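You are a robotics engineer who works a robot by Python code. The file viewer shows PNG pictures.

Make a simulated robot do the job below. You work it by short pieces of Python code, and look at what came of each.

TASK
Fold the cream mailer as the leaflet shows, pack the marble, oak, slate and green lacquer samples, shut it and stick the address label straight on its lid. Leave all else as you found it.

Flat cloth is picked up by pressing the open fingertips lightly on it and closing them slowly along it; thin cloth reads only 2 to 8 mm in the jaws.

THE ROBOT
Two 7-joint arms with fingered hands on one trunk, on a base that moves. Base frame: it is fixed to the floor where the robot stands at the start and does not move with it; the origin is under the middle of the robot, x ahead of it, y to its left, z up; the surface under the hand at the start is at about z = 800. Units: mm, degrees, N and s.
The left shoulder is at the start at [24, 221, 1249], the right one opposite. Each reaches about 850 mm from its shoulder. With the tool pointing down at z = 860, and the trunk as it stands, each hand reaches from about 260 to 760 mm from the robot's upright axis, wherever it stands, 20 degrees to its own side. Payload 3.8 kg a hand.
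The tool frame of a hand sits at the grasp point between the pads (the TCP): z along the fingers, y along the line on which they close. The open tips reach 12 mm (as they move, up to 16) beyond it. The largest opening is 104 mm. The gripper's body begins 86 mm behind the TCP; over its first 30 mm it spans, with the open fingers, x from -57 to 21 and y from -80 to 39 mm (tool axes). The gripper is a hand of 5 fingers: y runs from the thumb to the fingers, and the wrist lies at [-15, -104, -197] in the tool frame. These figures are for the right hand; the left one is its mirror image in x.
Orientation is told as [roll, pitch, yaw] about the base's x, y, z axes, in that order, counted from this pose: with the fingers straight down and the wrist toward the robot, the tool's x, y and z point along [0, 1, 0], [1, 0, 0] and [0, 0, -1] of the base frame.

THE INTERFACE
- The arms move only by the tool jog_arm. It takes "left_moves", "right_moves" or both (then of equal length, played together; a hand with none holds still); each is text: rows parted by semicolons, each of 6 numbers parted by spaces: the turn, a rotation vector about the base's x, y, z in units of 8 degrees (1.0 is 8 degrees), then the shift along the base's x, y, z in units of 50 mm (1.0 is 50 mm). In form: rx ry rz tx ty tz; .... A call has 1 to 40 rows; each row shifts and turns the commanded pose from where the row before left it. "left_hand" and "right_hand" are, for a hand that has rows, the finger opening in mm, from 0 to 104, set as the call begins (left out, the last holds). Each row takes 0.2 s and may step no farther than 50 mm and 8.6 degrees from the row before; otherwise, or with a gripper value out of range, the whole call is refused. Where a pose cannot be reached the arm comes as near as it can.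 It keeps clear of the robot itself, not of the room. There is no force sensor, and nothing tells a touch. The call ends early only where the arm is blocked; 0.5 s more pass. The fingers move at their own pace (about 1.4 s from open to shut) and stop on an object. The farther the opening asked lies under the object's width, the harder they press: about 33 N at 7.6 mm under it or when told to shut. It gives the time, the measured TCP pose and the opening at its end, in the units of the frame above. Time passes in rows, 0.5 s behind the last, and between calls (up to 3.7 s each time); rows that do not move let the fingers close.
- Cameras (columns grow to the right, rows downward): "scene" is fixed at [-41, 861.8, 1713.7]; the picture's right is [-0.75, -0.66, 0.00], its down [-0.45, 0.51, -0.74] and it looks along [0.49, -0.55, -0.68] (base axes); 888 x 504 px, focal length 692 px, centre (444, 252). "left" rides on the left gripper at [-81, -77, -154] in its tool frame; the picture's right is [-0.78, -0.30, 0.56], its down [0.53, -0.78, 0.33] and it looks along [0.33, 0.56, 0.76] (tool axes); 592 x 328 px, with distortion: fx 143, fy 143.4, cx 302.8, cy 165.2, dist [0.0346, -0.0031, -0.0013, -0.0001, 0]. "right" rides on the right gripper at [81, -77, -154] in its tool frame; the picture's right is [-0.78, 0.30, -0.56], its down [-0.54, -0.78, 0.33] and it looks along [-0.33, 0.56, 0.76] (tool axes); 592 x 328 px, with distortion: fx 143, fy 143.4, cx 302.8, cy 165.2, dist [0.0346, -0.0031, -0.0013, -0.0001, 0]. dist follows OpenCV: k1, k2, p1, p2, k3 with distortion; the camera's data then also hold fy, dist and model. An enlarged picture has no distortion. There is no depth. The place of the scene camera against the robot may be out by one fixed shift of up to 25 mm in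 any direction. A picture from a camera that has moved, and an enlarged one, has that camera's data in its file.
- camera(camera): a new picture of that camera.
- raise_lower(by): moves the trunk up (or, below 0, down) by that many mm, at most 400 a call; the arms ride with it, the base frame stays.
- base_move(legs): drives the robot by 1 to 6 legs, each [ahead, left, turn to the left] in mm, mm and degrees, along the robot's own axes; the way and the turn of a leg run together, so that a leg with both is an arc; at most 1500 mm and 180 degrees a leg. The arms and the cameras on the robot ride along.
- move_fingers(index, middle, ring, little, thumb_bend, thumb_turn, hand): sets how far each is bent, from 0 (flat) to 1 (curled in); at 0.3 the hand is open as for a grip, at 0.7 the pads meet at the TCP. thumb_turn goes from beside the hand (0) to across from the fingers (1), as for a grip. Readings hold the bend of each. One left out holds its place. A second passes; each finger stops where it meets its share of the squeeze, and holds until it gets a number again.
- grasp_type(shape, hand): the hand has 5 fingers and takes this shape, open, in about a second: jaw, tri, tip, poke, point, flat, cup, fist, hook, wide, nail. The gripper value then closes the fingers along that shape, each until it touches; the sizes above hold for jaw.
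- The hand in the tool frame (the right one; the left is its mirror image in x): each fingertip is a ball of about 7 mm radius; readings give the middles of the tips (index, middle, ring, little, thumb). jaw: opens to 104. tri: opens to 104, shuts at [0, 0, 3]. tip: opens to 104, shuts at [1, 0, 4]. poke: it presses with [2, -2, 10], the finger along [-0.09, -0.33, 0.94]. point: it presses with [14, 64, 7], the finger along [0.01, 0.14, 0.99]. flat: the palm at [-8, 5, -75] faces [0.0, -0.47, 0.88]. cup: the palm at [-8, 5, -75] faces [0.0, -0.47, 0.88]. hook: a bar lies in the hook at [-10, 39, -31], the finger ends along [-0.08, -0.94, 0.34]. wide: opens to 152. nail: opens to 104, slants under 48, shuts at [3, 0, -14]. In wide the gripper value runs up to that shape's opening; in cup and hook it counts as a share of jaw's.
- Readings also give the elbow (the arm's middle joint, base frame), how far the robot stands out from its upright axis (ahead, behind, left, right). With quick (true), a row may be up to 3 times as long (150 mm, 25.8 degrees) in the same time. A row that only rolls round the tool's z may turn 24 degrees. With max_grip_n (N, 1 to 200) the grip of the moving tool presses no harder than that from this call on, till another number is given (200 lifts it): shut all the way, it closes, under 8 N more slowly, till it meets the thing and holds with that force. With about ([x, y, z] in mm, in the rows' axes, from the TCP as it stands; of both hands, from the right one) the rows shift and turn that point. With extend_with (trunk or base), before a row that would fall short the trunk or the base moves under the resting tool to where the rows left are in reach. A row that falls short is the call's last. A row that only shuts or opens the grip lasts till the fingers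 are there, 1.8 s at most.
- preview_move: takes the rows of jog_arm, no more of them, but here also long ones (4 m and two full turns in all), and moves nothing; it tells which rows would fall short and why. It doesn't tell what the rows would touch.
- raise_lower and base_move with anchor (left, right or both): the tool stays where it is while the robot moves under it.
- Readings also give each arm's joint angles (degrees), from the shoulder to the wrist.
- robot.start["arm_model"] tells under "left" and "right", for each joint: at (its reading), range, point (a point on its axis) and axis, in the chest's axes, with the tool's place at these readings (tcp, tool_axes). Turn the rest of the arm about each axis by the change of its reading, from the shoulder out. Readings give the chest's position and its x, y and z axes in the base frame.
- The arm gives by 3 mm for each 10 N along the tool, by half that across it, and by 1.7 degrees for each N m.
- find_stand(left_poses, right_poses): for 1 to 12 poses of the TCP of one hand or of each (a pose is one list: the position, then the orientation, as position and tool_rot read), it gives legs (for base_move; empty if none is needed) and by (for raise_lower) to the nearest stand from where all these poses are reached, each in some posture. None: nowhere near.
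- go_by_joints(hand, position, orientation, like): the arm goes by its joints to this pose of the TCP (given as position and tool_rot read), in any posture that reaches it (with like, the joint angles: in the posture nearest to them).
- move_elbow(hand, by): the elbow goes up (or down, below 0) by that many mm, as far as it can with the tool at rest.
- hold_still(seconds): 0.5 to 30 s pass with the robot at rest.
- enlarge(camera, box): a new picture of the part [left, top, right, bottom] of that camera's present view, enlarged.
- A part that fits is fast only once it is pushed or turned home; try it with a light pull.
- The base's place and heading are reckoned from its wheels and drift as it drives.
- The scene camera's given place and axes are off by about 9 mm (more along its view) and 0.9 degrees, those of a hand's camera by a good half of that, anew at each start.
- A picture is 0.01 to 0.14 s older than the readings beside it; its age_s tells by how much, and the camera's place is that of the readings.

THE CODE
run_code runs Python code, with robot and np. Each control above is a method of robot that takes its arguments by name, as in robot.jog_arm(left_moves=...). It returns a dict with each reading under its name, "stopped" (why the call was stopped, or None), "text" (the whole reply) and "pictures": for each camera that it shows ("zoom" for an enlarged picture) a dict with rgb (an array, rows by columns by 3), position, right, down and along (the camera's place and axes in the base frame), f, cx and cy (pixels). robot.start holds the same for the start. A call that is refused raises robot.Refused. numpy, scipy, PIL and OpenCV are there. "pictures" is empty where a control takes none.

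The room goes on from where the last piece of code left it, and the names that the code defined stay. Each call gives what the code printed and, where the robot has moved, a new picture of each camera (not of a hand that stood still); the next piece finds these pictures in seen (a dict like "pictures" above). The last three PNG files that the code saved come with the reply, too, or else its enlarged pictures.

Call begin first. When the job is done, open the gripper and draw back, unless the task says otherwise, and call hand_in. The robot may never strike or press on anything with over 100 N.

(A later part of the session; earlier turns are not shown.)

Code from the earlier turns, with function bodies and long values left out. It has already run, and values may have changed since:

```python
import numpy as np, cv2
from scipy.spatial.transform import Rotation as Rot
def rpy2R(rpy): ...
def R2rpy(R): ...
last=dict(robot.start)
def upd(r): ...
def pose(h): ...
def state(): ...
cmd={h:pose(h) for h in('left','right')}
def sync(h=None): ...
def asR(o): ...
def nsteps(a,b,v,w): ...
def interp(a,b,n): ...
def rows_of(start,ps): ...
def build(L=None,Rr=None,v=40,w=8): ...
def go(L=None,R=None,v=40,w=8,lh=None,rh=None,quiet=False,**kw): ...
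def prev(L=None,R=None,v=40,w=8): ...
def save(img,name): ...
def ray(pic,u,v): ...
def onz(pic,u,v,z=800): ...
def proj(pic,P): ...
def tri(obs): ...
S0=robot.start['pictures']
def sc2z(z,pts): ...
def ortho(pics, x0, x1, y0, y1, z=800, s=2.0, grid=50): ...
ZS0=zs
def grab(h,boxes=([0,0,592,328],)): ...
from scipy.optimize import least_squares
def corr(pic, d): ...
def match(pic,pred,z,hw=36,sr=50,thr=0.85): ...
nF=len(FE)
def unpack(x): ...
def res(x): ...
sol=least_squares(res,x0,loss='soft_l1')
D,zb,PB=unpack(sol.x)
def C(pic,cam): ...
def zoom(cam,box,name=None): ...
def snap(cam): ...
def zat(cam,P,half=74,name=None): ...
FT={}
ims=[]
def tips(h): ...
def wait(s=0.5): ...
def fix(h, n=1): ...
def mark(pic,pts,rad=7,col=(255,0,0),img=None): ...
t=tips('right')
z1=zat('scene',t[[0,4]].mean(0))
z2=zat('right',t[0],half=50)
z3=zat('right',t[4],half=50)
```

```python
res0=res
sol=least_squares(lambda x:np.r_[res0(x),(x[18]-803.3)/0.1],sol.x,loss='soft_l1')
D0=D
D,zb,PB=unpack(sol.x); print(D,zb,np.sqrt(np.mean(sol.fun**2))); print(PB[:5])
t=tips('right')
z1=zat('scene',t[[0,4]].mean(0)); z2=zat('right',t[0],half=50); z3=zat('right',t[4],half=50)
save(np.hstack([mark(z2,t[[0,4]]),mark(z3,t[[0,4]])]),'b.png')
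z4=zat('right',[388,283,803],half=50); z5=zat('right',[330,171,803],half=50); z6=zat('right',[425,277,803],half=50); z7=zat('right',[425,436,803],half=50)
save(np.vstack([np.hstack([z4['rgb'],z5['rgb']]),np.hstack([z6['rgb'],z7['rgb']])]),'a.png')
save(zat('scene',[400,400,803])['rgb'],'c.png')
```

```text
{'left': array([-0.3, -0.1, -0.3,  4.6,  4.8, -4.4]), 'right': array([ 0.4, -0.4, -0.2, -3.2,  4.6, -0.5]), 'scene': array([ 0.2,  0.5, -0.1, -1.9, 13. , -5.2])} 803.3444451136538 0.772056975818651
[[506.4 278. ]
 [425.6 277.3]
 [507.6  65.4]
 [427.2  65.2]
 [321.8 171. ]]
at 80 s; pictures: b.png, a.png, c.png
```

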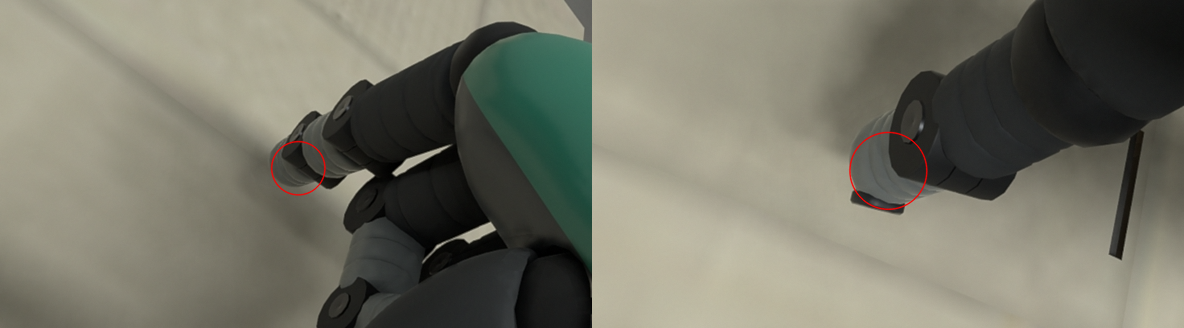

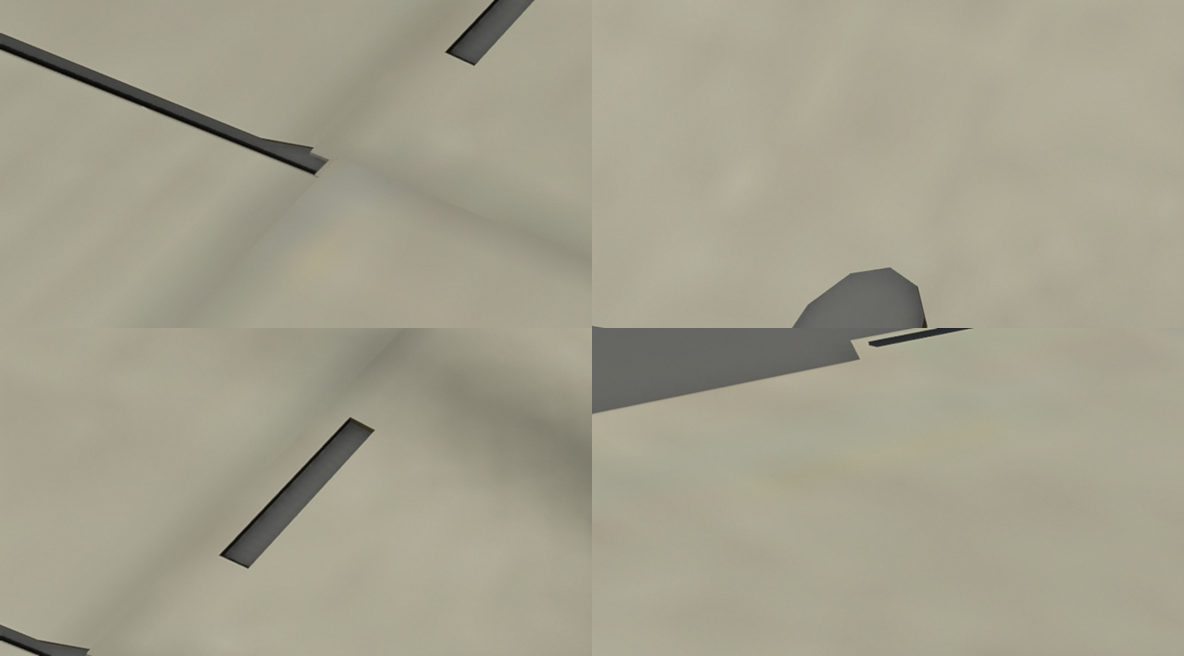

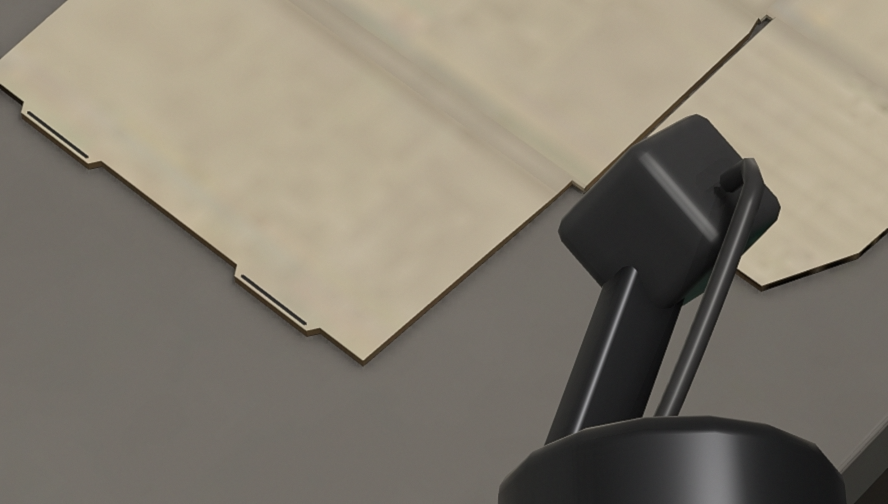

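```python
AM=robot.start['arm_model']
def chest():
    return np.array(last['chest position'],float),np.array(last['chest axes'],float).T
def fk(h,q,ch=None):
    m=AM[h]; Rr=np.eye(3); t=np.zeros(3); pts=[];axs=[]
    for i in range(7):
        a=np.array(m['axis'][i]);a=a/np.linalg.norm(a);p=np.array(m['point'][i])
        pts.append(Rr@p+t);axs.append(Rr@a)
        Ri=Rot.from_rotvec(a*np.radians(q[i]-m['at'][i])).as_matrix()
        t=Rr@(p-Ri@p)+t; Rr=Rr@Ri
    P=Rr@np.array(m['tcp'])+t; Rt=Rr@np.array(m['tool_axes']).T
    c,A=ch or chest()
    return c+A@P,A@Rt,np.array(pts)@A.T+c,np.array(axs)@A.T
for h in('left','right'):
    p,R,pts,_=fk(h,last[h+'_joint angles']); print(p,R2rpy(R),pose(h)[0],last[h+'_tool_rot'],pts[3],last[h+'_elbow'])
def ik(h,p,R,q0,ch=None,iters=80,center=0.05):
    R=asR(R);rg=np.array(AM[h]['range']);q=np.array(q0,float);mid=rg.mean(1);hr=(rg[:,1]-rg[:,0])/2
    for it in range(iters):
        P,Rt,pts,axs=fk(h,q,ch)
        e=np.r_[(p-P)/300,Rot.from_matrix(R@Rt.T).as_rotvec()]
        J=np.vstack([np.cross(axs,P-pts).T/300,axs.T])
        Jp=J.T@np.linalg.inv(J@J.T+1e-3*np.eye(6))
        dq=Jp@e
        if it<iters-15: dq=dq+(np.eye(7)-np.linalg.pinv(J)@J)@(-center*4*((q-mid)/hr)**5)
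        s=np.abs(dq).max(); dq=dq*min(1,0.3/s) if s>0 else dq
        q=np.clip(q+np.degrees(dq),rg[:,0],rg[:,1])
    P,Rt,pts,_=fk(h,q,ch)
    return q,np.linalg.norm(P-p)+3*np.degrees(Rot.from_matrix(R@Rt.T).magnitude()),np.min(np.minimum(q-rg[:,0],rg[:,1]-q)),pts
def iks(h,p,R,n=14,ch=None):
    rg=np.array(AM[h]['range']);rs=np.random.RandomState(0);out=[]
    for k in range(n):
        q,e,m,pts=ik(h,np.array(p,float),R,rs.uniform(rg[:,0]*0.7,rg[:,1]*0.7),ch)
        if e<2 and not any(np.abs(q-o[0]).max()<25 for o in out): out.append((q,m,pts[3]))
    return sorted(out,key=lambda o:-o[1])
for h,p,o in [('right',[450,-60,830],[0,0,0]),('left',[450,60,830],[0,0,0]),('right',[450,-100,830],[0,0,90]),('right',[450,-60,900],[0,45,45])]:
    print(h,p,o)
    for q,m,el in iks(h,p,o): print('   ',q,round(m),el)
```

```text
[ 230.   682.1 1000.6] [-0.2 -0.2 29.9] [229.7 679.4 999.7] [-0.2, -0.2, 29.9] [ -34.8  410.9 1032.9] [-34.5, 409.7, 1030.6]
[463.5 153.4 839.5] [-0.   0.1 -0.3] [462.1 152.  839.3] [0.0, 0.1, -0.3] [ 283.8 -170.2 1121.2] [282.9, -173.4, 1122.2]
right [450, -60, 830] [0, 0, 0]
    [ 51.6  37.  -82.8 107.2  16.8 -72.4  78.8] 37 [ 215.9 -371.9 1087.4]
    [ 20.   23.8 -46.9 107.2   0.8 -76.7  51.1] 37 [ 125.7 -318.   992.5]
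    [  78.    34.  -112.4  107.2 -153.5   65.1  -81.7] 11 [ 270.8 -360.4 1173.6]
left [450, 60, 830] [0, 0, 0]
    [ 20.2  23.4 -47.1 107.    0.5 -76.8  51.2] 37 [126.6 318.4 991.9]
    [ 51.7  36.5 -82.9 107.   16.8 -72.7  79. ] 37 [ 217.3  372.4 1086.7]
    [  78.3   33.4 -112.6  107.  -153.2   65.2  -81.3] 11 [ 272.6  360.5 1174.3]
right [450, -100, 830] [0, 0, 90]
    [ 67.4  44.2 -92.   86.2 -72.5  47.  116.3] 55 [ 232.2 -402.  1150.5]
    [ 37.8  35.9 -48.9  86.2 -99.4  68.4 118.1] 47 [ 183.7 -373.1 1056.7]
    [ 37.6  35.8 -48.6  86.3  80.4 -68.6 -62. ] 46 [ 183.3 -372.7 1056. ]
right [450, -60, 900] [0, 45, 45]
    [ 77.9  16.7 -91.4  71.6  79.7 -88.   10.9] 27 [ 303.1 -275.5 1175.4]
    [  58.9   12.4  -62.1   71.6   53.1 -103.6    4.1] 11 [ 274.  -256.7 1099.4]
    [  84.7   15.9 -101.7   71.5  -91.5   82.2 -168.5] 3 [ 309.8 -272.1 1203.4]
at 80 s; pictures: none, as the robot has not moved
```

```python
sync()
go(R=([440,-60,1020],[0,0,0]))
upd(robot.grasp_type(shape='jaw',hand='right'))
for q,m,el in iks('right',[430,-200,1000],[0,0,30]): print(q,m,el)
r=upd(robot.go_by_joints(hand='right',position=[430,-200,1000],orientation=[0,0,30],like=[35,45,-55,120,40,-85,20])); print(r['stopped']); state(); sync()
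```

```text
right at [ 441.2  -63.6 1021.1] [ 0.1  0.  -0.3] err [ 1.2 -3.6  1.1] [ 0.1 -0.  -0.3] w 97.4
[  64.9   75.9  -69.9  127.2 -114.6   54.  -154.6] 16.772641166403687 [ 115.3 -498.8 1211.9]
[ -30.6  128.3   14.9  127.2 -109.7   20.7 -132.8] 16.76564762710653 [ 150.6 -446.9 1389.3]
[-34.8 120.9  21.3 127.2  71.1 -27.3  41.4] 16.753592031483436 [ 142.8 -467.5 1358.3]
[ 17.3  50.  -13.7 127.3  53.5 -79.    9.5] 16.74476091258758 [  99.9 -441.7 1069.4]
None
left [229.7, 679.2, 999.8] [-0.2, -0.2, 29.9] w 103.9 jaw J [-15.0, 34.6, 70.9, 102.1, 47.2, -89.2, -17.3] el [-33.4, 413.5, 1032.6]
right [430.9, -200.7, 998.2] [-0.1, 0.1, 30.0] w 102.5 jaw J [30.7, 66.9, -32.0, 127.3, 60.9, -65.4, 18.9] el [106.0, -483.5, 1146.0]
t 90.5 base [4.3, -0.7, -0.3] chest [-15.9, -1.1, 1250.9] stopped None
at 91 s; pictures: scene, right
```

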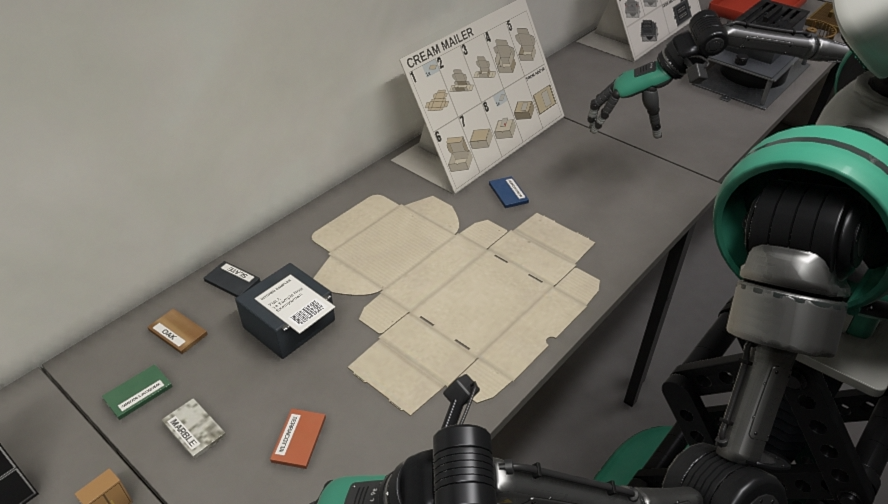

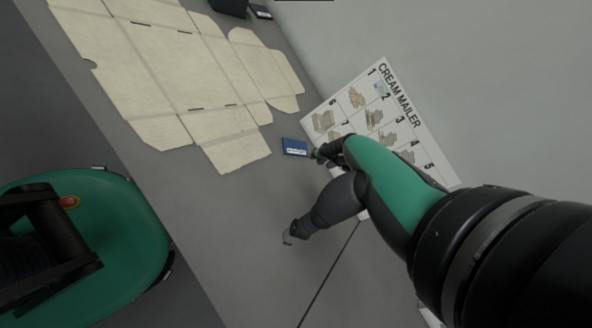

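```python
TAB0=[zoom('scene',b) for b in ([0,100,700,504],[80,240,350,393],[80,350,350,503],[400,130,600,243])]
save(ortho(TAB0,270,950,-200,850,z=801,s=1.5),'a.png')
go(L=([430,330,1020],[0,0,-30]))
r=upd(robot.base_move(legs=[[0,165,0]])); state(); sync()
```

```text
left at [ 427.4  331.5 1016.9] [  0.4   0.4 -29.7] err [-2.6  1.5 -3.1] [0.5 0.1 0.3] w 103.9
left [429.1, 494.6, 1018.0] [0.2, 0.1, -29.9] w 103.9 jaw J [7.0, 41.7, 16.4, 119.3, 61.0, -90.8, -15.9] el [69.7, 585.1, 1038.3]
right [432.2, -36.7, 999.6] [-0.2, 0.3, 29.7] w 102.5 jaw J [30.7, 67.0, -32.0, 127.4, 60.9, -65.4, 18.9] el [106.9, -318.0, 1146.1]
t 95.2 base [3.7, 158.8, -0.1] chest [-14.0, 164.5, 1250.9] stopped None
at 95 s; pictures: scene, right, left, a.png
```

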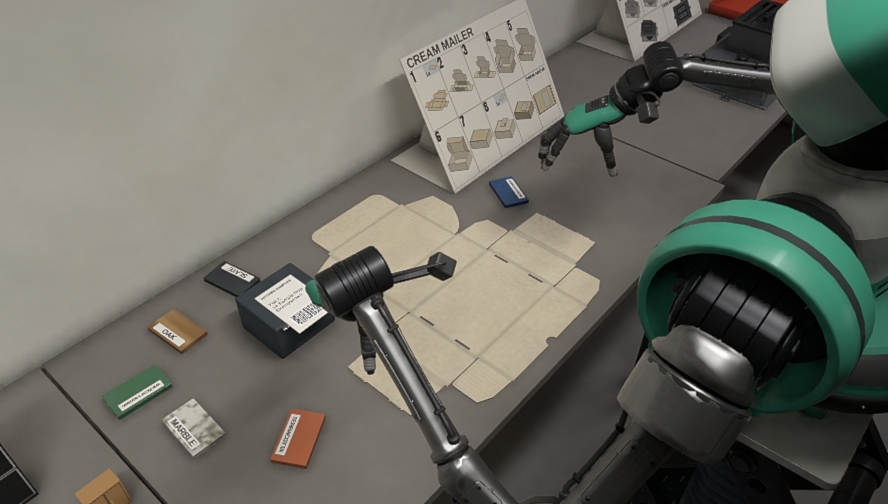

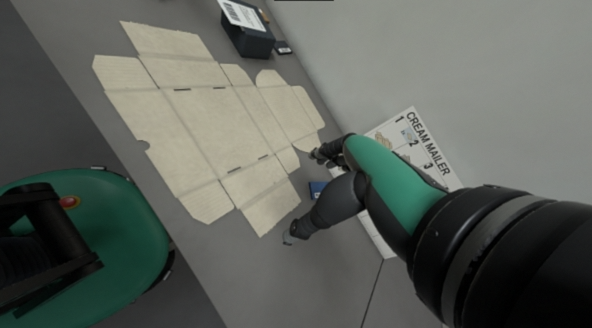

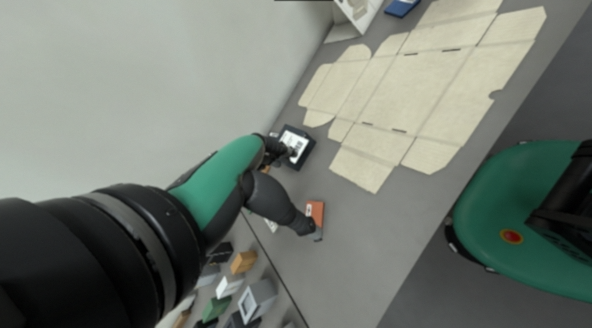

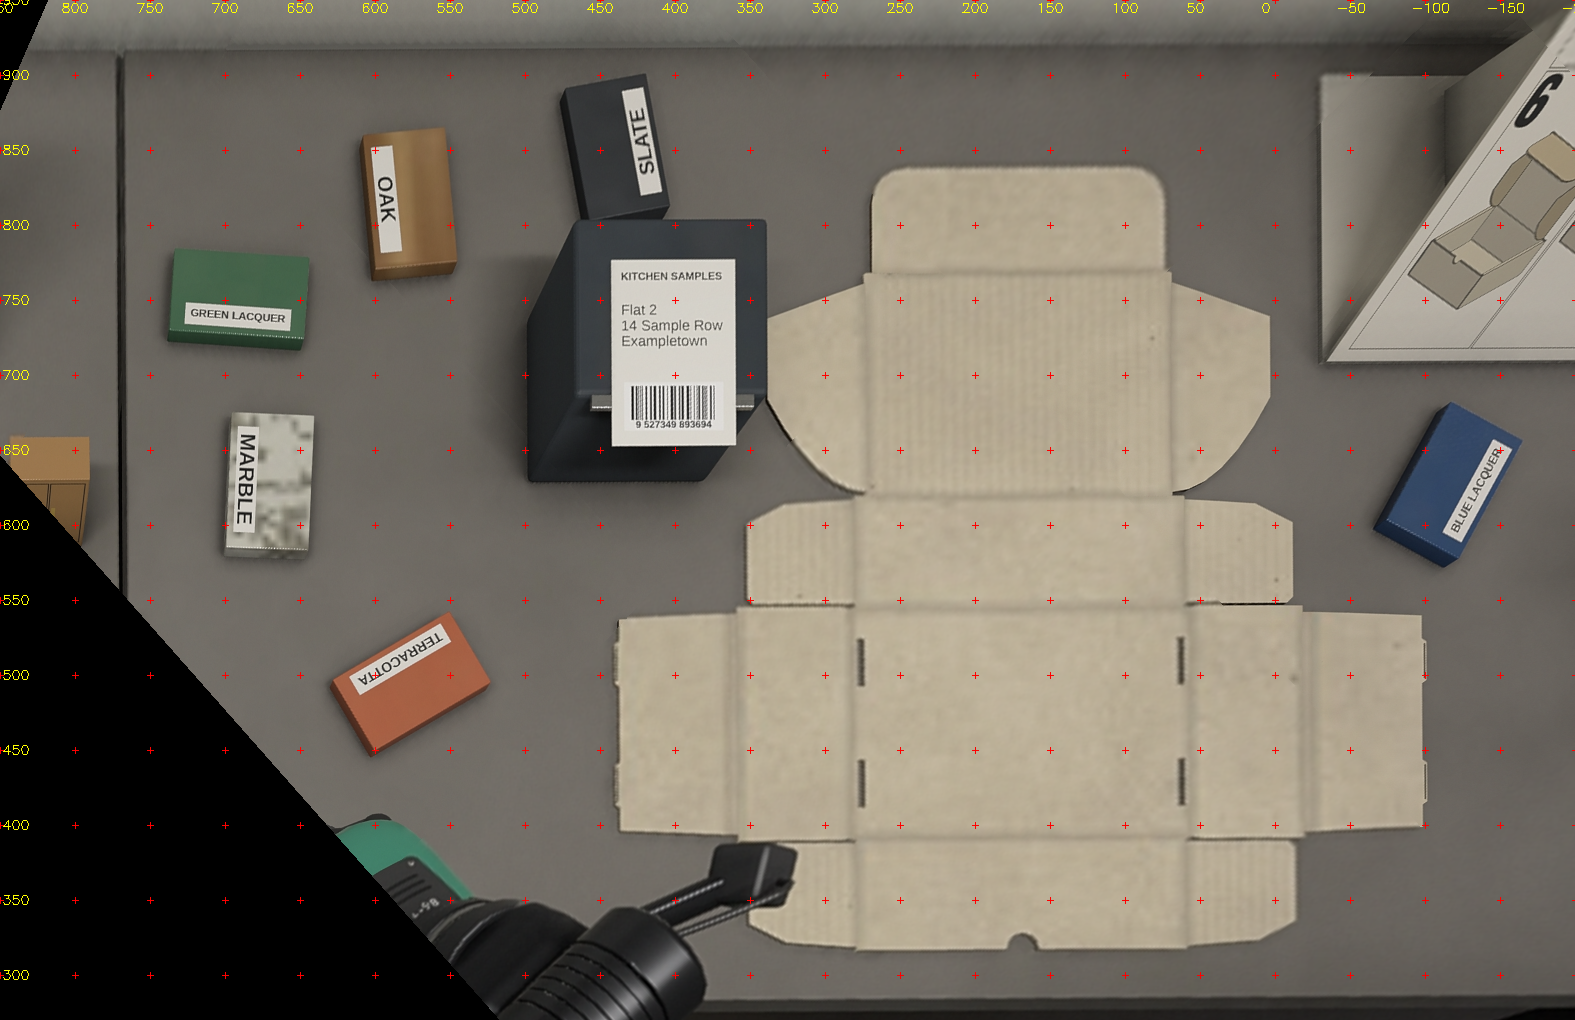

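```python
PW=np.c_[PB,np.full(nF,zb)]
def fit2d(A,B):
    a,b=A.mean(0),B.mean(0);Hh=(A-a).T@(B-b);th=np.arctan2(Hh[0,1]-Hh[1,0],Hh[0,0]+Hh[1,1])
    R2=np.array([[np.cos(th),-np.sin(th)],[np.sin(th),np.cos(th)]]);return R2,b-R2@a,np.degrees(th)
AA=[];BB=[]
for cam,bs in (('right',([0,0,296,168],[60,80,356,248])),('left',([296,0,592,168],[280,60,576,228]))):
    for b in bs:
        z=zoom(cam,b); o=match(z,PW,zb)
        print(cam,len(o),np.median([p-PW[i] for i,_,p in o],0),np.std([p-PW[i] for i,_,p in o],0))
        AA+=[PW[i,:2] for i,_,p in o];BB+=[p[:2] for i,_,p in o]
AA=np.array(AA);BB=np.array(BB)
R2,t2,th=fit2d(AA,BB);print(th,t2,R2@[465,171]+t2-[465,171],np.std(AA@R2.T+t2-BB,0))
```

```text
right 12 [2.3 1.1 0. ] [0.3 0.6 0. ]
right 12 [1.8 0.1 0. ] [0.9 2.3 0. ]
left 16 [2.6 1.2 0. ] [0.6 0.4 0. ]
left 12 [2.  1.7 0. ] [0.3 0.4 0. ]
0.05555733685745633 [2.4 0.6] [2.2 1.1] [0.6 1.2]
at 95 s; pictures: 174_zoom.png, 175_zoom.png, 176_zoom.png
```

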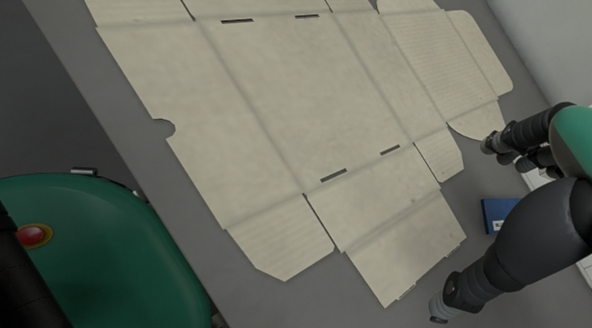

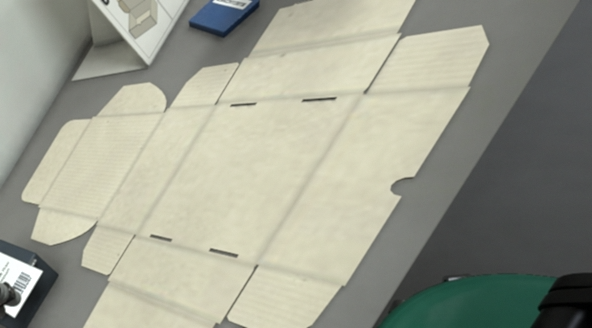

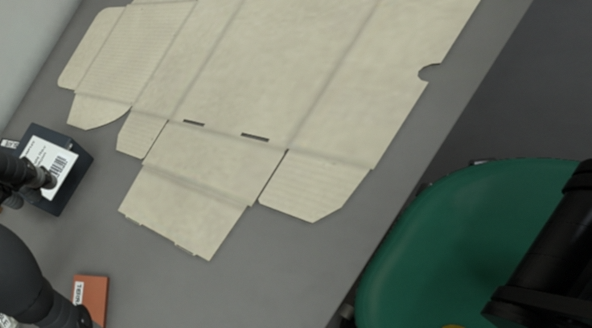

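```python
G=[np.eye(3),np.array([2.2,1.1,0])]
def C(pic,cam):
    q=corr(pic,D[cam])
    if cam=='scene':
        q['position']=G[0]@q['position']+G[1]
        for k in('right','down','along'): q[k]=G[0]@q[k]
    return q
PW=PW+G[1]
cen=PW[:4].mean(0); print(cen, PW[:4]-cen)
# blank model. every panel: parent, hinge origin (blank xy), outward direction, outline in (out, along)
hw,hd,H=112.5,76.0,74.0
def sym(half): return [(a,b) for a,b in half]+[(a,-b) for a,b in half[::-1]]
PAN={}
PAN['base']=(None,None,None,[(-hd,-hw),(hd,-hw),(hd,hw),(-hd,hw)])
def add(name,par,o,d,pts):
    o=np.array(o,float);d=np.array(d,float)
    al=np.array([0,1.]) if d[0]!=0 else np.array([1.,0])
    PAN[name]=(par,o,d,[tuple(o+a*d+b*al) for a,b in pts])
add('F','base',(-hd,0),(-1,0),sym([(0,110),(74,110),(74,10),(65,5)]))
add('B','base',(hd,0),(1,0),sym([(0,110),(75,110)]))
add('lid','B',(hd+75,0),(1,0),sym([(0,102),(149,102)]))
add('T','lid',(hd+224,0),(1,0),sym([(0,97),(48,97),(62,91),(69,76)]))
for s,n in((1,'L'),(-1,'R')):
    add('S'+n,'base',(0,s*hw),(0,s),sym([(0,77),(75.5,77)]))
    add('P'+n,'S'+n,(0,s*(hw+75.5)),(0,s),sym([(0,74),(6.5,74)]))
    add('I'+n,'P'+n,(0,s*(hw+82)),(0,s),sym([(0,74),(73,70.5),(73,55),(76,53),(76,27),(73,25)]))
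    add('EF'+n,'F',(-hd,s*110),(0,s),[(0,-3),(68,-3),(72,-7),(72,-56),(48,-69),(0,-72)])
    add('EB'+n,'B',(hd,s*110),(0,s),[(0,3),(68,3),(72,7),(72,56),(48,69),(0,72)])
    add('D'+n,'lid',(hd+75,s*102),(0,s),[(0,2),(20,9),(38,24),(66,66),(66,120),(0,142)])
BP=[cen[0],cen[1],-0.3]   # x,y,yaw of the blank
ANG={k:0. for k in PAN}
ZT=803.3
def pT(name,ang=None,bp=None):
    ang=ang or ANG; bp=BP if bp is None else bp
    if name=='base':
        M=np.eye(4);M[:3,:3]=Rot.from_euler('z',bp[2],degrees=True).as_matrix();M[:3,3]=[bp[0],bp[1],ZT];return M
    par,o,d,_=PAN[name]
    ax=np.cross([d[0],d[1],0],[0,0,1.]);Rm=Rot.from_rotvec(ax*np.radians(ang[name])).as_matrix();o3=np.array([o[0],o[1],-1.0])
    M=np.eye(4);M[:3,:3]=Rm;M[:3,3]=o3-Rm@o3
    return pT(par,ang,bp)@M
def ppt(name,xy,ang=None,bp=None,z=0):
    xy=np.atleast_2d(np.array(xy,float));M=pT(name,ang,bp);return np.c_[xy,np.full(len(xy),z)]@M[:3,:3].T+M[:3,3]
def overlay(pic,ang=None,names=None,bp=None,col=(255,0,0),img=None):
    im=pic['rgb'].copy() if img is None else img
    for n in names or PAN:
        P=ppt(n,PAN[n][3],ang,bp);P=np.vstack([P,P[:1]])
        P=np.vstack([np.linspace(P[i],P[i+1],8) for i in range(len(P)-1)])
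        ok=((P-pic['position'])@pic['along'])>0.3*np.linalg.norm(P-pic['position'],axis=1)
        uv=proj(pic,P)
        for i in range(len(P)-1):
            if ok[i] and ok[i+1]: cv2.line(im,tuple((uv[i]*16).astype(int).tolist()),tuple((uv[i+1]*16).astype(int).tolist()),col,1,cv2.LINE_AA,4)
    return im
ZS=[C(z,'scene') for z in ZS0]
im=ortho(ZS,290,860,-120,460,z=zb,s=2.5,grid=0)
for n in PAN:
    P=ppt(n,PAN[n][3]);cv2.polylines(im,[np.int32(np.c_[(460-P[:,1])*2.5,(860-P[:,0])*2.5]*16)],True,(255,0,0),1,cv2.LINE_AA,4)
save(im,'a.png')
```

```text
[468.9 172.6 803.3] [[  39.7  106.5    0. ]
 [ -41.1  105.8    0. ]
 [  40.8 -106.     0. ]
 [ -39.5 -106.3    0. ]]
at 95 s; pictures: a.png
```

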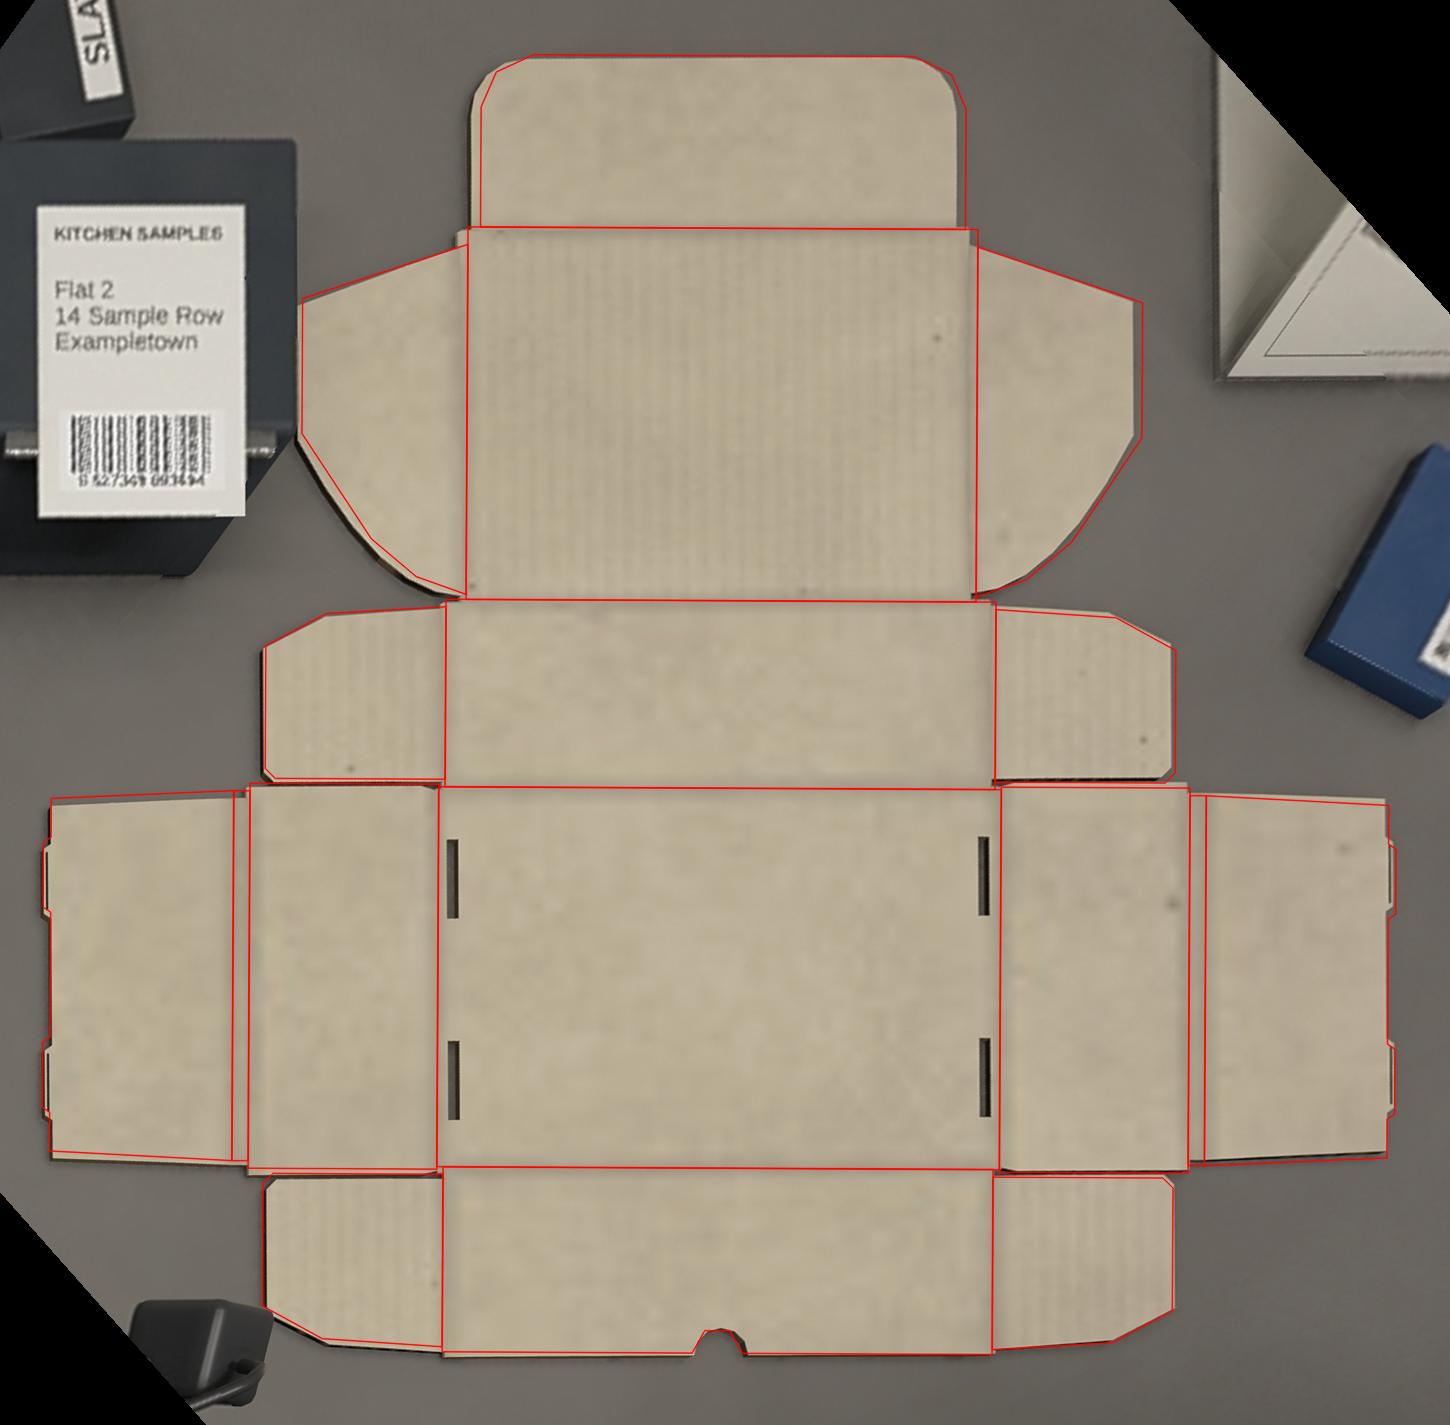

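```python
BP[2]=0.3
def fing(h,wait_s=1.0,**k):
    r=upd(robot.move_fingers(hand=h,**k))
    if wait_s: wait(wait_s)
    print(h,last[h+'_bend'],last[h+'_fingertips'])
def shape(h,s,wait_s=1.0):
    upd(robot.grasp_type(shape=s,hand=h))
    if wait_s: wait(wait_s)
def at(off,P,o):
    R=asR(o); return (np.array(P,float)-R@np.array(off,float),R)
def tipoff(h,i): return np.array(last[h+'_fingertips'][i],float)
shape('left','point',1.5); fing('left',index=0.1)
shape('right','nail',1.5); go(R=[(None,None)]*6,rh=46,quiet=True); print(last['right_fingertips'])
fing('right',index=0.0,wait_s=1.5)
LO=tipoff('left',0); RO=tipoff('right',4)
oL=[0,40,-80]; oR=[0,0,0]
prev(L=at(LO,[495,235,850],oL),R=at(RO,[305,110,850],oR))
go(L=at(LO,[495,235,850],oL),R=at(RO,[305,110,850],oR))
state()
```

```text
left [0.09, 1.0, 1.0, 1.0, 0.97, 0.87] [[-10.0, 85.7, -13.3], [9.9, -6.7, -57.6], [24.8, -8.6, -63.0], [37.1, -10.1, -67.1], [-18.5, 30.5, -27.1]]
[[0.8, 30.6, -14.7], [-9.1, -2.9, -46.8], [-25.0, -7.2, -55.1], [-36.2, -7.8, -61.5], [1.2, -31.2, -14.7]]
right [0.02, 0.93, 0.95, 0.96, 0.4, 1.0] [[10.5, 94.3, -22.4], [-9.1, -2.9, -46.8], [-25.0, -7.2, -55.1], [-36.2, -7.8, -61.5], [1.2, -31.2, -14.7]]
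every row is in reach
left fingertips at the last pose, as now bent (base frame): [[495.0, 233.0, 850.0], [508.0, 279.0, 944.0], [523.0, 280.0, 949.0], [535.0, 280.0, 953.0], [482.0, 265.0, 897.0]]
right fingertips at the last pose, as now bent (base frame): [[430.0, 118.0, 859.0], [332.0, 98.0, 883.0], [328.0, 82.0, 891.0], [327.0, 71.0, 898.0], [304.0, 108.0, 851.0]]
left at [491.5 306.6 897.5] [ -0.2  40.2 -80.1] err [-0.5 -3.2  2.6] [0.2 0.2 0. ] w 42.6
right at [335.8 109.8 835. ] [-0.1  0.2 -0.1] err [-0.4  1.  -0.3] [-0.1  0.2 -0.1] w 111.8
left [491.5, 306.6, 897.5] [-0.2, 40.2, -80.1] w 42.6 fingers J [50.3, 18.3, -47.4, 77.9, 42.5, -104.0, -41.1] el [250.4, 452.7, 1070.7]
right [335.8, 109.8, 835.0] [-0.1, 0.2, -0.1] w 111.8 fingers J [13.8, 33.6, -58.8, 126.1, -6.5, -85.0, 64.7] el [88.5, -200.7, 999.9]
t 110.0 base [3.7, 158.3, -0.1] chest [-13.0, 161.6, 1249.4] stopped None
at 110 s; pictures: scene, right, left
```

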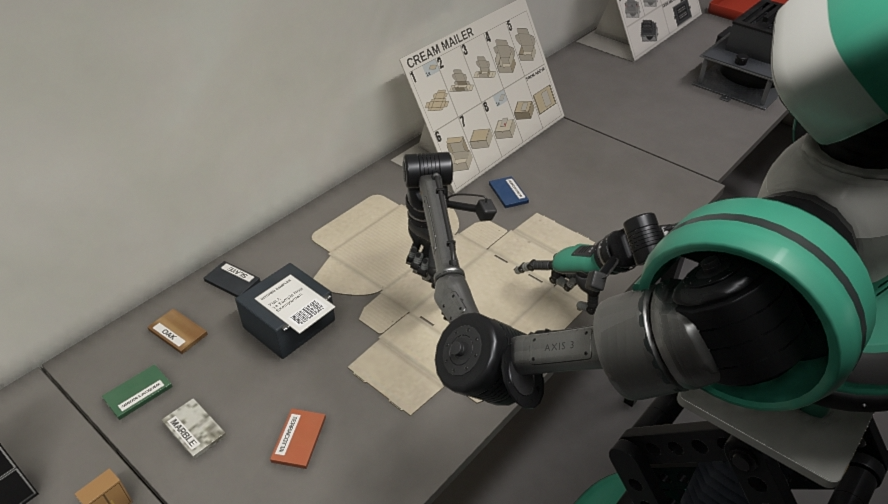

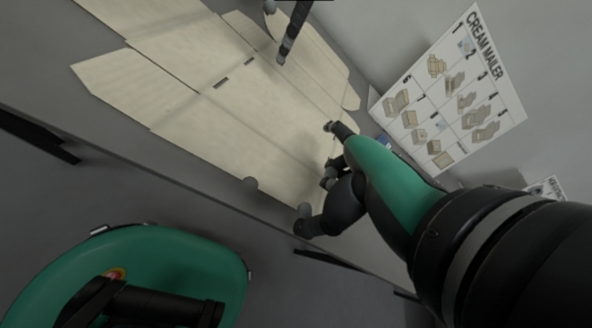

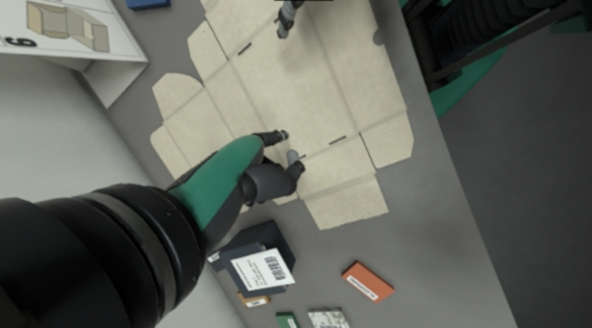

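```python
def rep(h,i):
    t=tips(h)[i]; print(h,'tip',t,'tcp err',pose(h)[0]-cmd[h][0],'rot',last[h+'_tool_rot'],'off',last[h+'_fingertips'][i],last[h+'_bend'])
for z in (820,813,810,807,805):
    go(L=at(LO,[495,235,z],oL),R=at(RO,[303,110,z],oR),quiet=True,v=15); print(z); rep('left',0); rep('right',4)
t=tips('right')[4]
save(np.vstack([zat('right',t,half=50)['rgb'],zat('left',tips('left')[0],half=50)['rgb']]),'a.png'); save(zat('scene',t)['rgb'],'b.png')
```

```text
820
left tip [495.8 233.6 822.6] tcp err [ 0.6 -1.3  2.5] rot [0.0, 39.9, -79.9] off [-10.0, 85.7, -13.3] [0.09, 1.0, 1.0, 1.0, 0.97, 0.87]
right tip [300.9 109.7 820.1] tcp err [-2.1 -0.3  0. ] rot [-0.1, 0.1, 0.0] off [1.2, -31.2, -14.7] [0.01, 0.93, 0.95, 0.96, 0.4, 1.0]
813
left tip [495.7 233.9 815.9] tcp err [ 0.5 -1.   2.8] rot [-0.1, 39.9, -79.9] off [-10.0, 85.7, -13.3] [0.09, 1.0, 1.0, 1.0, 0.97, 0.87]
right tip [303.  109.2 812.5] tcp err [ 0.  -0.8 -0.6] rot [-0.1, 0.1, 0.0] off [1.2, -31.2, -14.7] [0.01, 0.93, 0.95, 0.96, 0.4, 1.0]
810
left tip [496.5 235.  811.8] tcp err [ 1.2 -0.   1.8] rot [0.0, 40.0, -79.8] off [-10.0, 85.7, -13.3] [0.09, 1.0, 1.0, 1.0, 0.97, 0.87]
right tip [302.2 109.2 809.1] tcp err [-0.8 -0.8 -1. ] rot [0.0, 0.1, 0.0] off [1.2, -31.2, -14.7] [0.01, 0.93, 0.95, 0.96, 0.4, 1.0]
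807
left tip [493.7 232.4 808.8] tcp err [-1.5 -2.4  1.5] rot [0.0, 39.8, -79.9] off [-10.0, 85.7, -13.3] [0.09, 1.0, 1.0, 1.0, 0.97, 0.87]
right tip [304.2 108.8 806.9] tcp err [-0.1 -0.1 -0.4] rot [0.0, 0.2, 0.0] off [0.1, -30.0, -14.9] [0.01, 0.93, 0.95, 0.96, 0.4, 1.0]
805
left tip [496.2 222.6 808.4] tcp err [-0.5 -1.7  2.2] rot [0.0, 39.6, -79.8] off [-10.5, 93.3, -20.5] [0.02, 1.0, 1.0, 1.0, 0.97, 0.87]
right tip [303.9 109.3 806.6] tcp err [-0.4  0.4  1.3] rot [0.0, 0.2, 0.0] off [0.1, -30.0, -14.9] [0.01, 0.93, 0.95, 0.96, 0.4, 1.0]
at 115 s; pictures: scene, right, left, a.png, b.png
```

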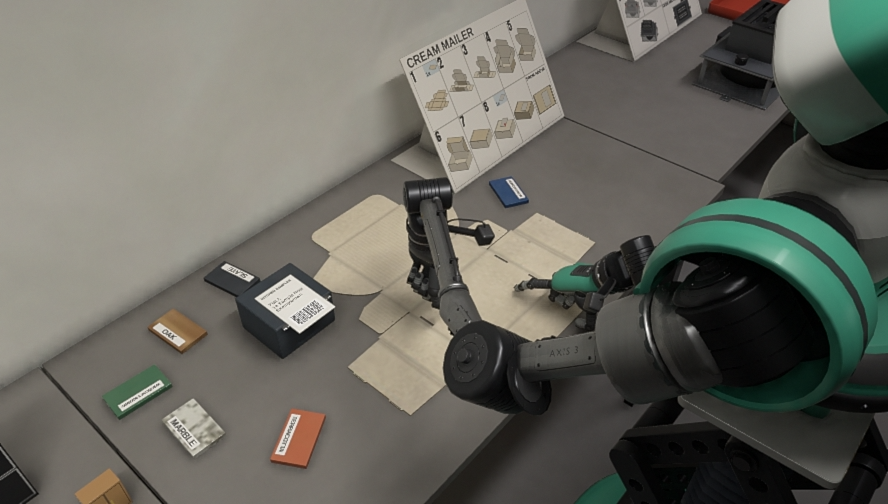

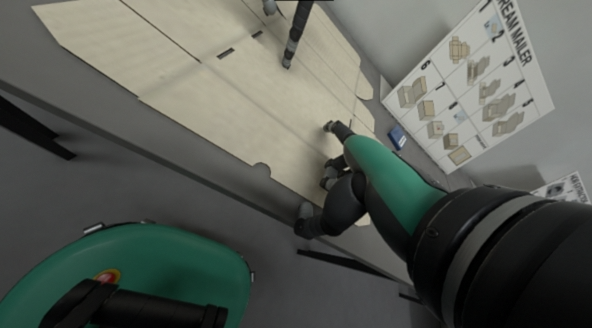

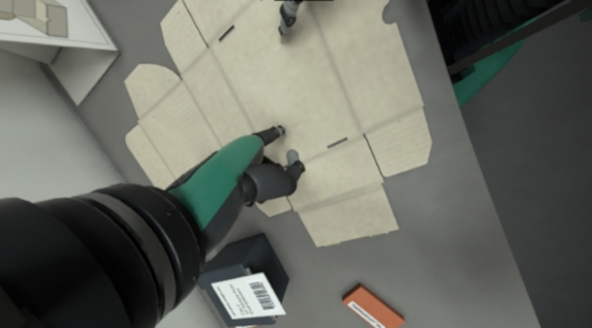

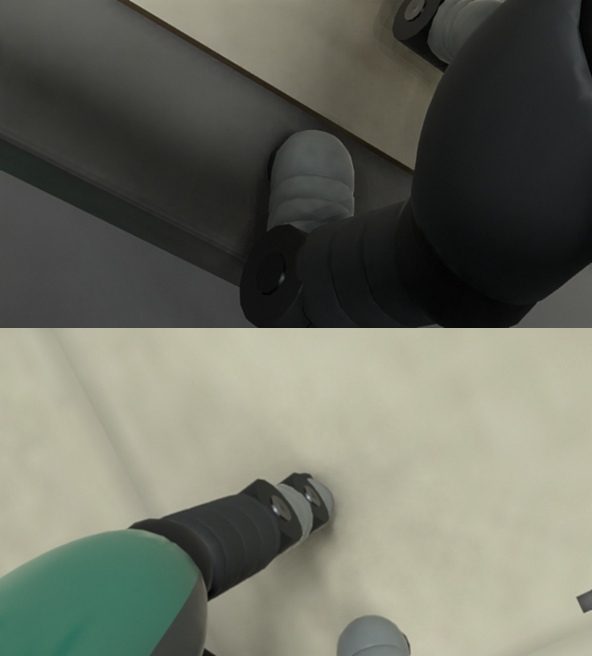

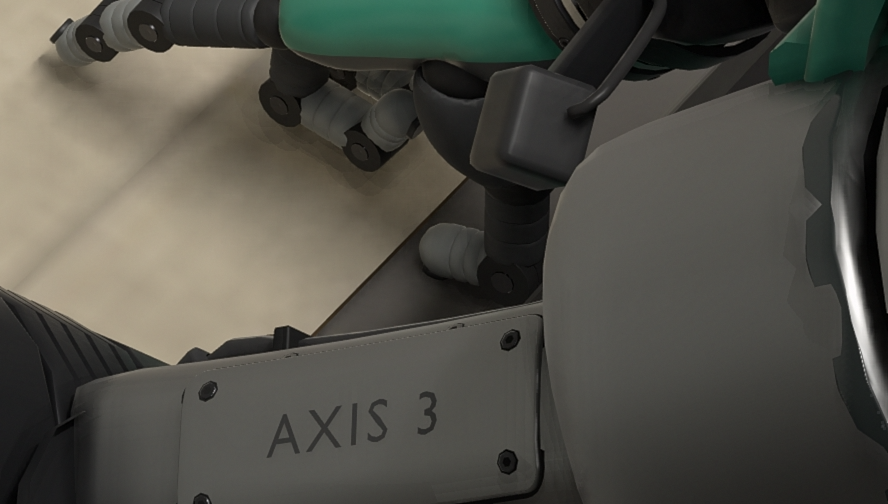

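```python
ZT=802.5
def look(ang=None,names=None,scene=True,bp=None,P=None,half=140):
    P=np.array([BP[0],BP[1],830]) if P is None else P
    a=zat('left',P,half=half);b=zat('right',P,half=half)
    im=np.hstack([cv2.resize(overlay(x,ang,names,bp),None,fx=1.5,fy=1.5,interpolation=cv2.INTER_CUBIC) for x in (a,b)])
    save(im,'a.png')
    if scene: c=zat('scene',P,half=170); save(overlay(c,ang,names,bp),'b.png')
for x in (310,316,322,328):
    go(R=at(RO,[x,110,805.5],oR),quiet=True,v=4); rep('right',4)
look()
t=tips('right')[4]; save(zat('right',t,half=50)['rgb'],'c.png')
```

```text
right tip [308.2 108.9 808.5] tcp err [-2.6 -0.5  2.7] rot [0.2, 0.5, 0.1] off [0.7, -30.5, -14.7] [0.01, 0.93, 0.95, 0.96, 0.39, 1.0]
right tip [313.3 109.8 808.9] tcp err [-3.5  0.4  3.1] rot [0.2, 0.5, 0.1] off [0.7, -30.5, -14.7] [0.01, 0.93, 0.95, 0.96, 0.39, 1.0]
right tip [318.3 109.5 809.8] tcp err [-3.2 -0.4  4.2] rot [0.1, 0.5, 0.1] off [1.2, -31.8, -14.5] [0.01, 0.93, 0.95, 0.96, 0.38, 1.0]
right tip [322.9 109.1 808.4] tcp err [-4.6 -0.7  2.8] rot [0.2, 0.5, 0.2] off [1.2, -31.8, -14.5] [0.01, 0.93, 0.95, 0.96, 0.38, 1.0]
at 118 s; pictures: scene, right, a.png, b.png, c.png
```

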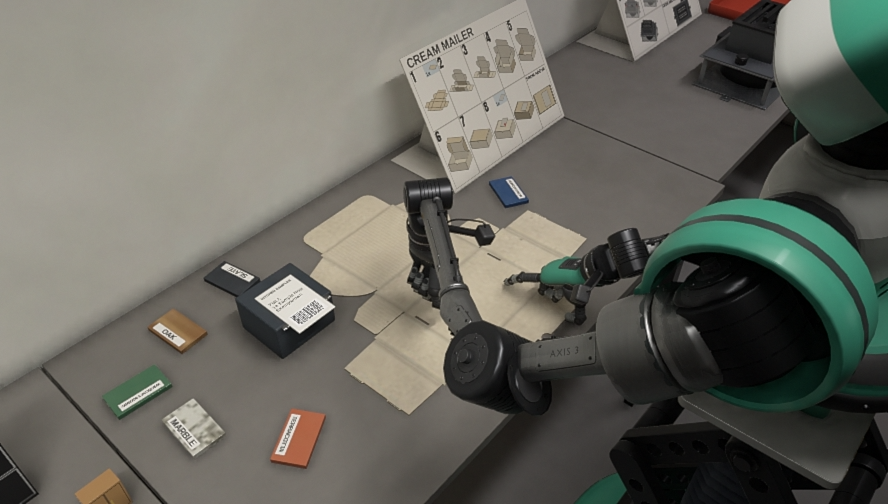

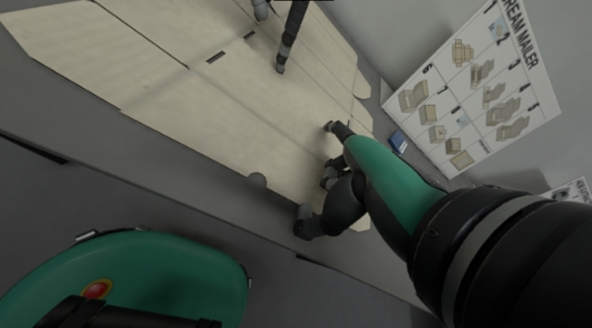

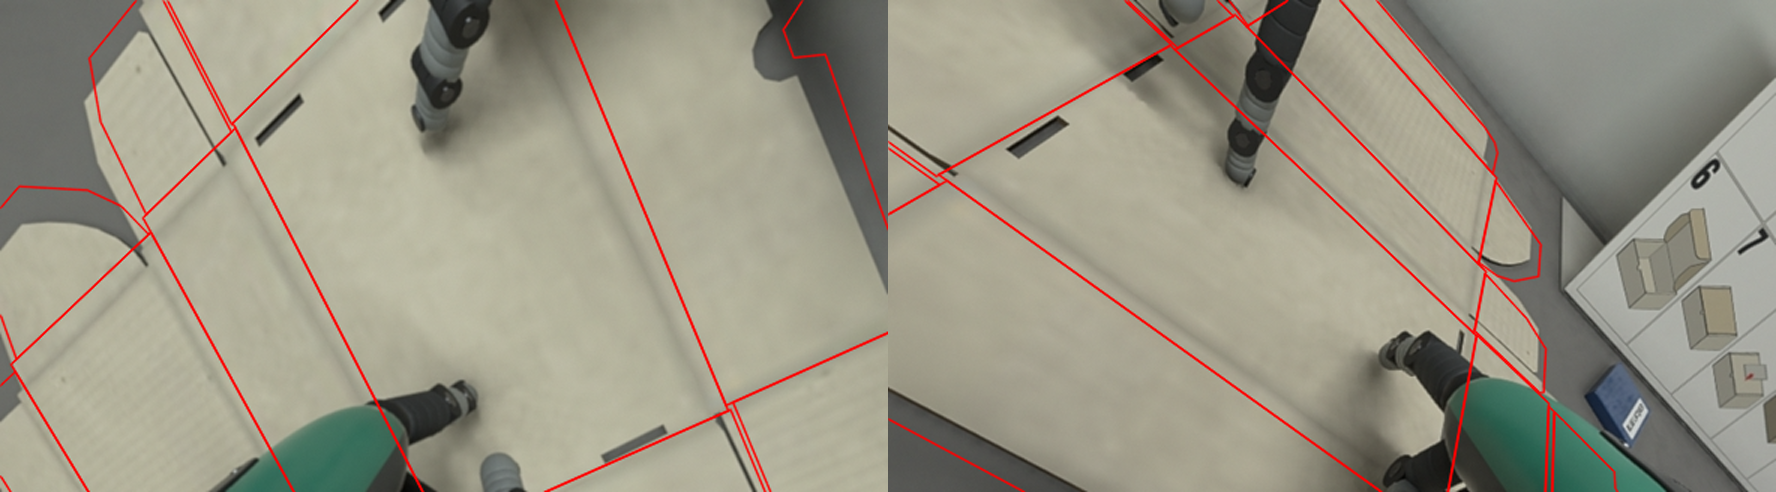

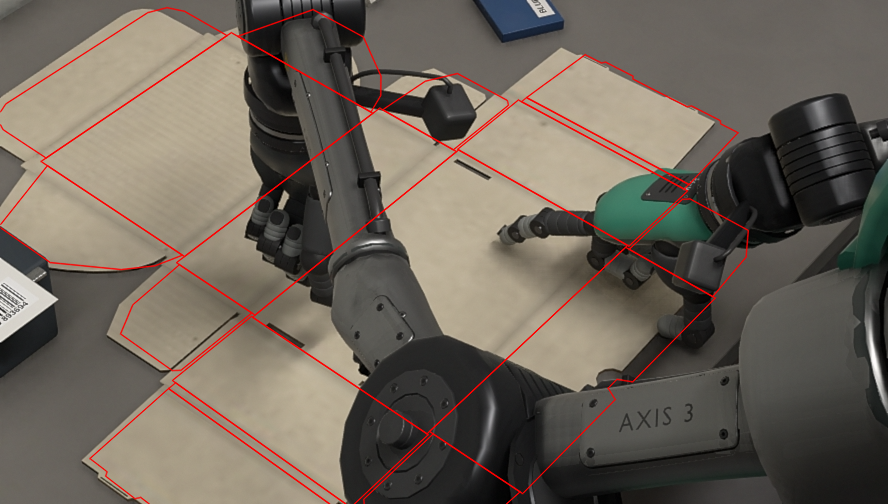

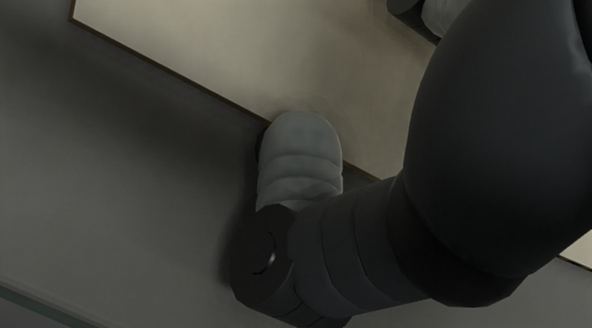

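```python
go(R=at(RO,[310,110,806],oR),quiet=True,v=10)
go(L=at(LO,[495,235,900],oL),R=at(RO,[310,110,920],oR),quiet=True,v=25)
go(L=([400,640,1000],[0,0,-10]))
SC=C(S0['scene'],'scene')
def sideR(P):
    d=np.array(P,float)-SC['position'];d/=np.linalg.norm(d);x=-d
    y=np.cross([0,0,-1],x);y/=np.linalg.norm(y);z=np.cross(x,y);return np.array([x,y,z]).T
P=np.array([470,120,980]);Rs=sideR(P);print(R2rpy(Rs))
prev(R=(P,Rs));go(R=(P,Rs))
def toolview(h,name=None,half=74):
    p,R=pose(h);z=zat('scene',p+R@[0,0,-35],half=half)
    s=4;yy,zz=np.meshgrid(np.arange(-110,110,1/s),np.arange(-105,25,1/s))
    Pw=p+np.stack([0*yy+2,-yy,zz],-1).reshape(-1,3)@R.T
    uv=proj(z,Pw).reshape(yy.shape+(2,)).astype('f4');im=cv2.remap(z['rgb'],uv[...,0],uv[...,1],cv2.INTER_CUBIC)
    im=np.clip(255*(im/255.)**0.6,0,255).astype('u1')
    for y in range(-100,101,20):
        cv2.putText(im,str(y),(int((110-y)*s)-12,12),0,.4,(255,255,0))
        for zq in range(-100,21,20):
            cv2.drawMarker(im,(int((110-y)*s),int((zq+105)*s)),(255,0,0),cv2.MARKER_CROSS,6,1);cv2.putText(im,str(zq),(0,int((zq+105)*s)+4),0,.4,(255,255,0))
    for t in np.array(last[h+'_fingertips'])[[0,4]]: cv2.circle(im,(int((110-t[1])*s),int((t[2]+105)*s)),28,(0,255,255),1)
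    return im
ims=[]
shape('right','nail',1.5)
for w in (46,20):
    go(R=[(None,None)]*8,rh=w,quiet=True);ims.append(toolview('right'))
shape('right','tip',1.5);ims.append(toolview('right'))
go(R=[(None,None)]*8,rh=20,quiet=True);ims.append(toolview('right'))
save(np.vstack([np.hstack(ims[:2]),np.hstack(ims[2:])]),'a.png')
```

```text
left at [398.7 637.7 999.2] [ -0.3  -0.2 -10.1] err [-1.3 -2.3 -0.8] [-0.3 -0.1 -0.1] w 47.1
[38.5  0.  34.4]
every row is in reach
right fingertips at the last pose, as now bent (base frame): [[552.0, 167.0, 1007.0], [486.0, 87.0, 1012.0], [493.0, 70.0, 1008.0], [499.0, 59.0, 1007.0], [448.0, 94.0, 993.0]]
right at [470.1 119.5 980.1] [38.5  0.  34.4] err [ 0.1 -0.5  0.1] [-0. -0.  0.] w 112.5
at 139 s; pictures: scene, right, left, a.png
```

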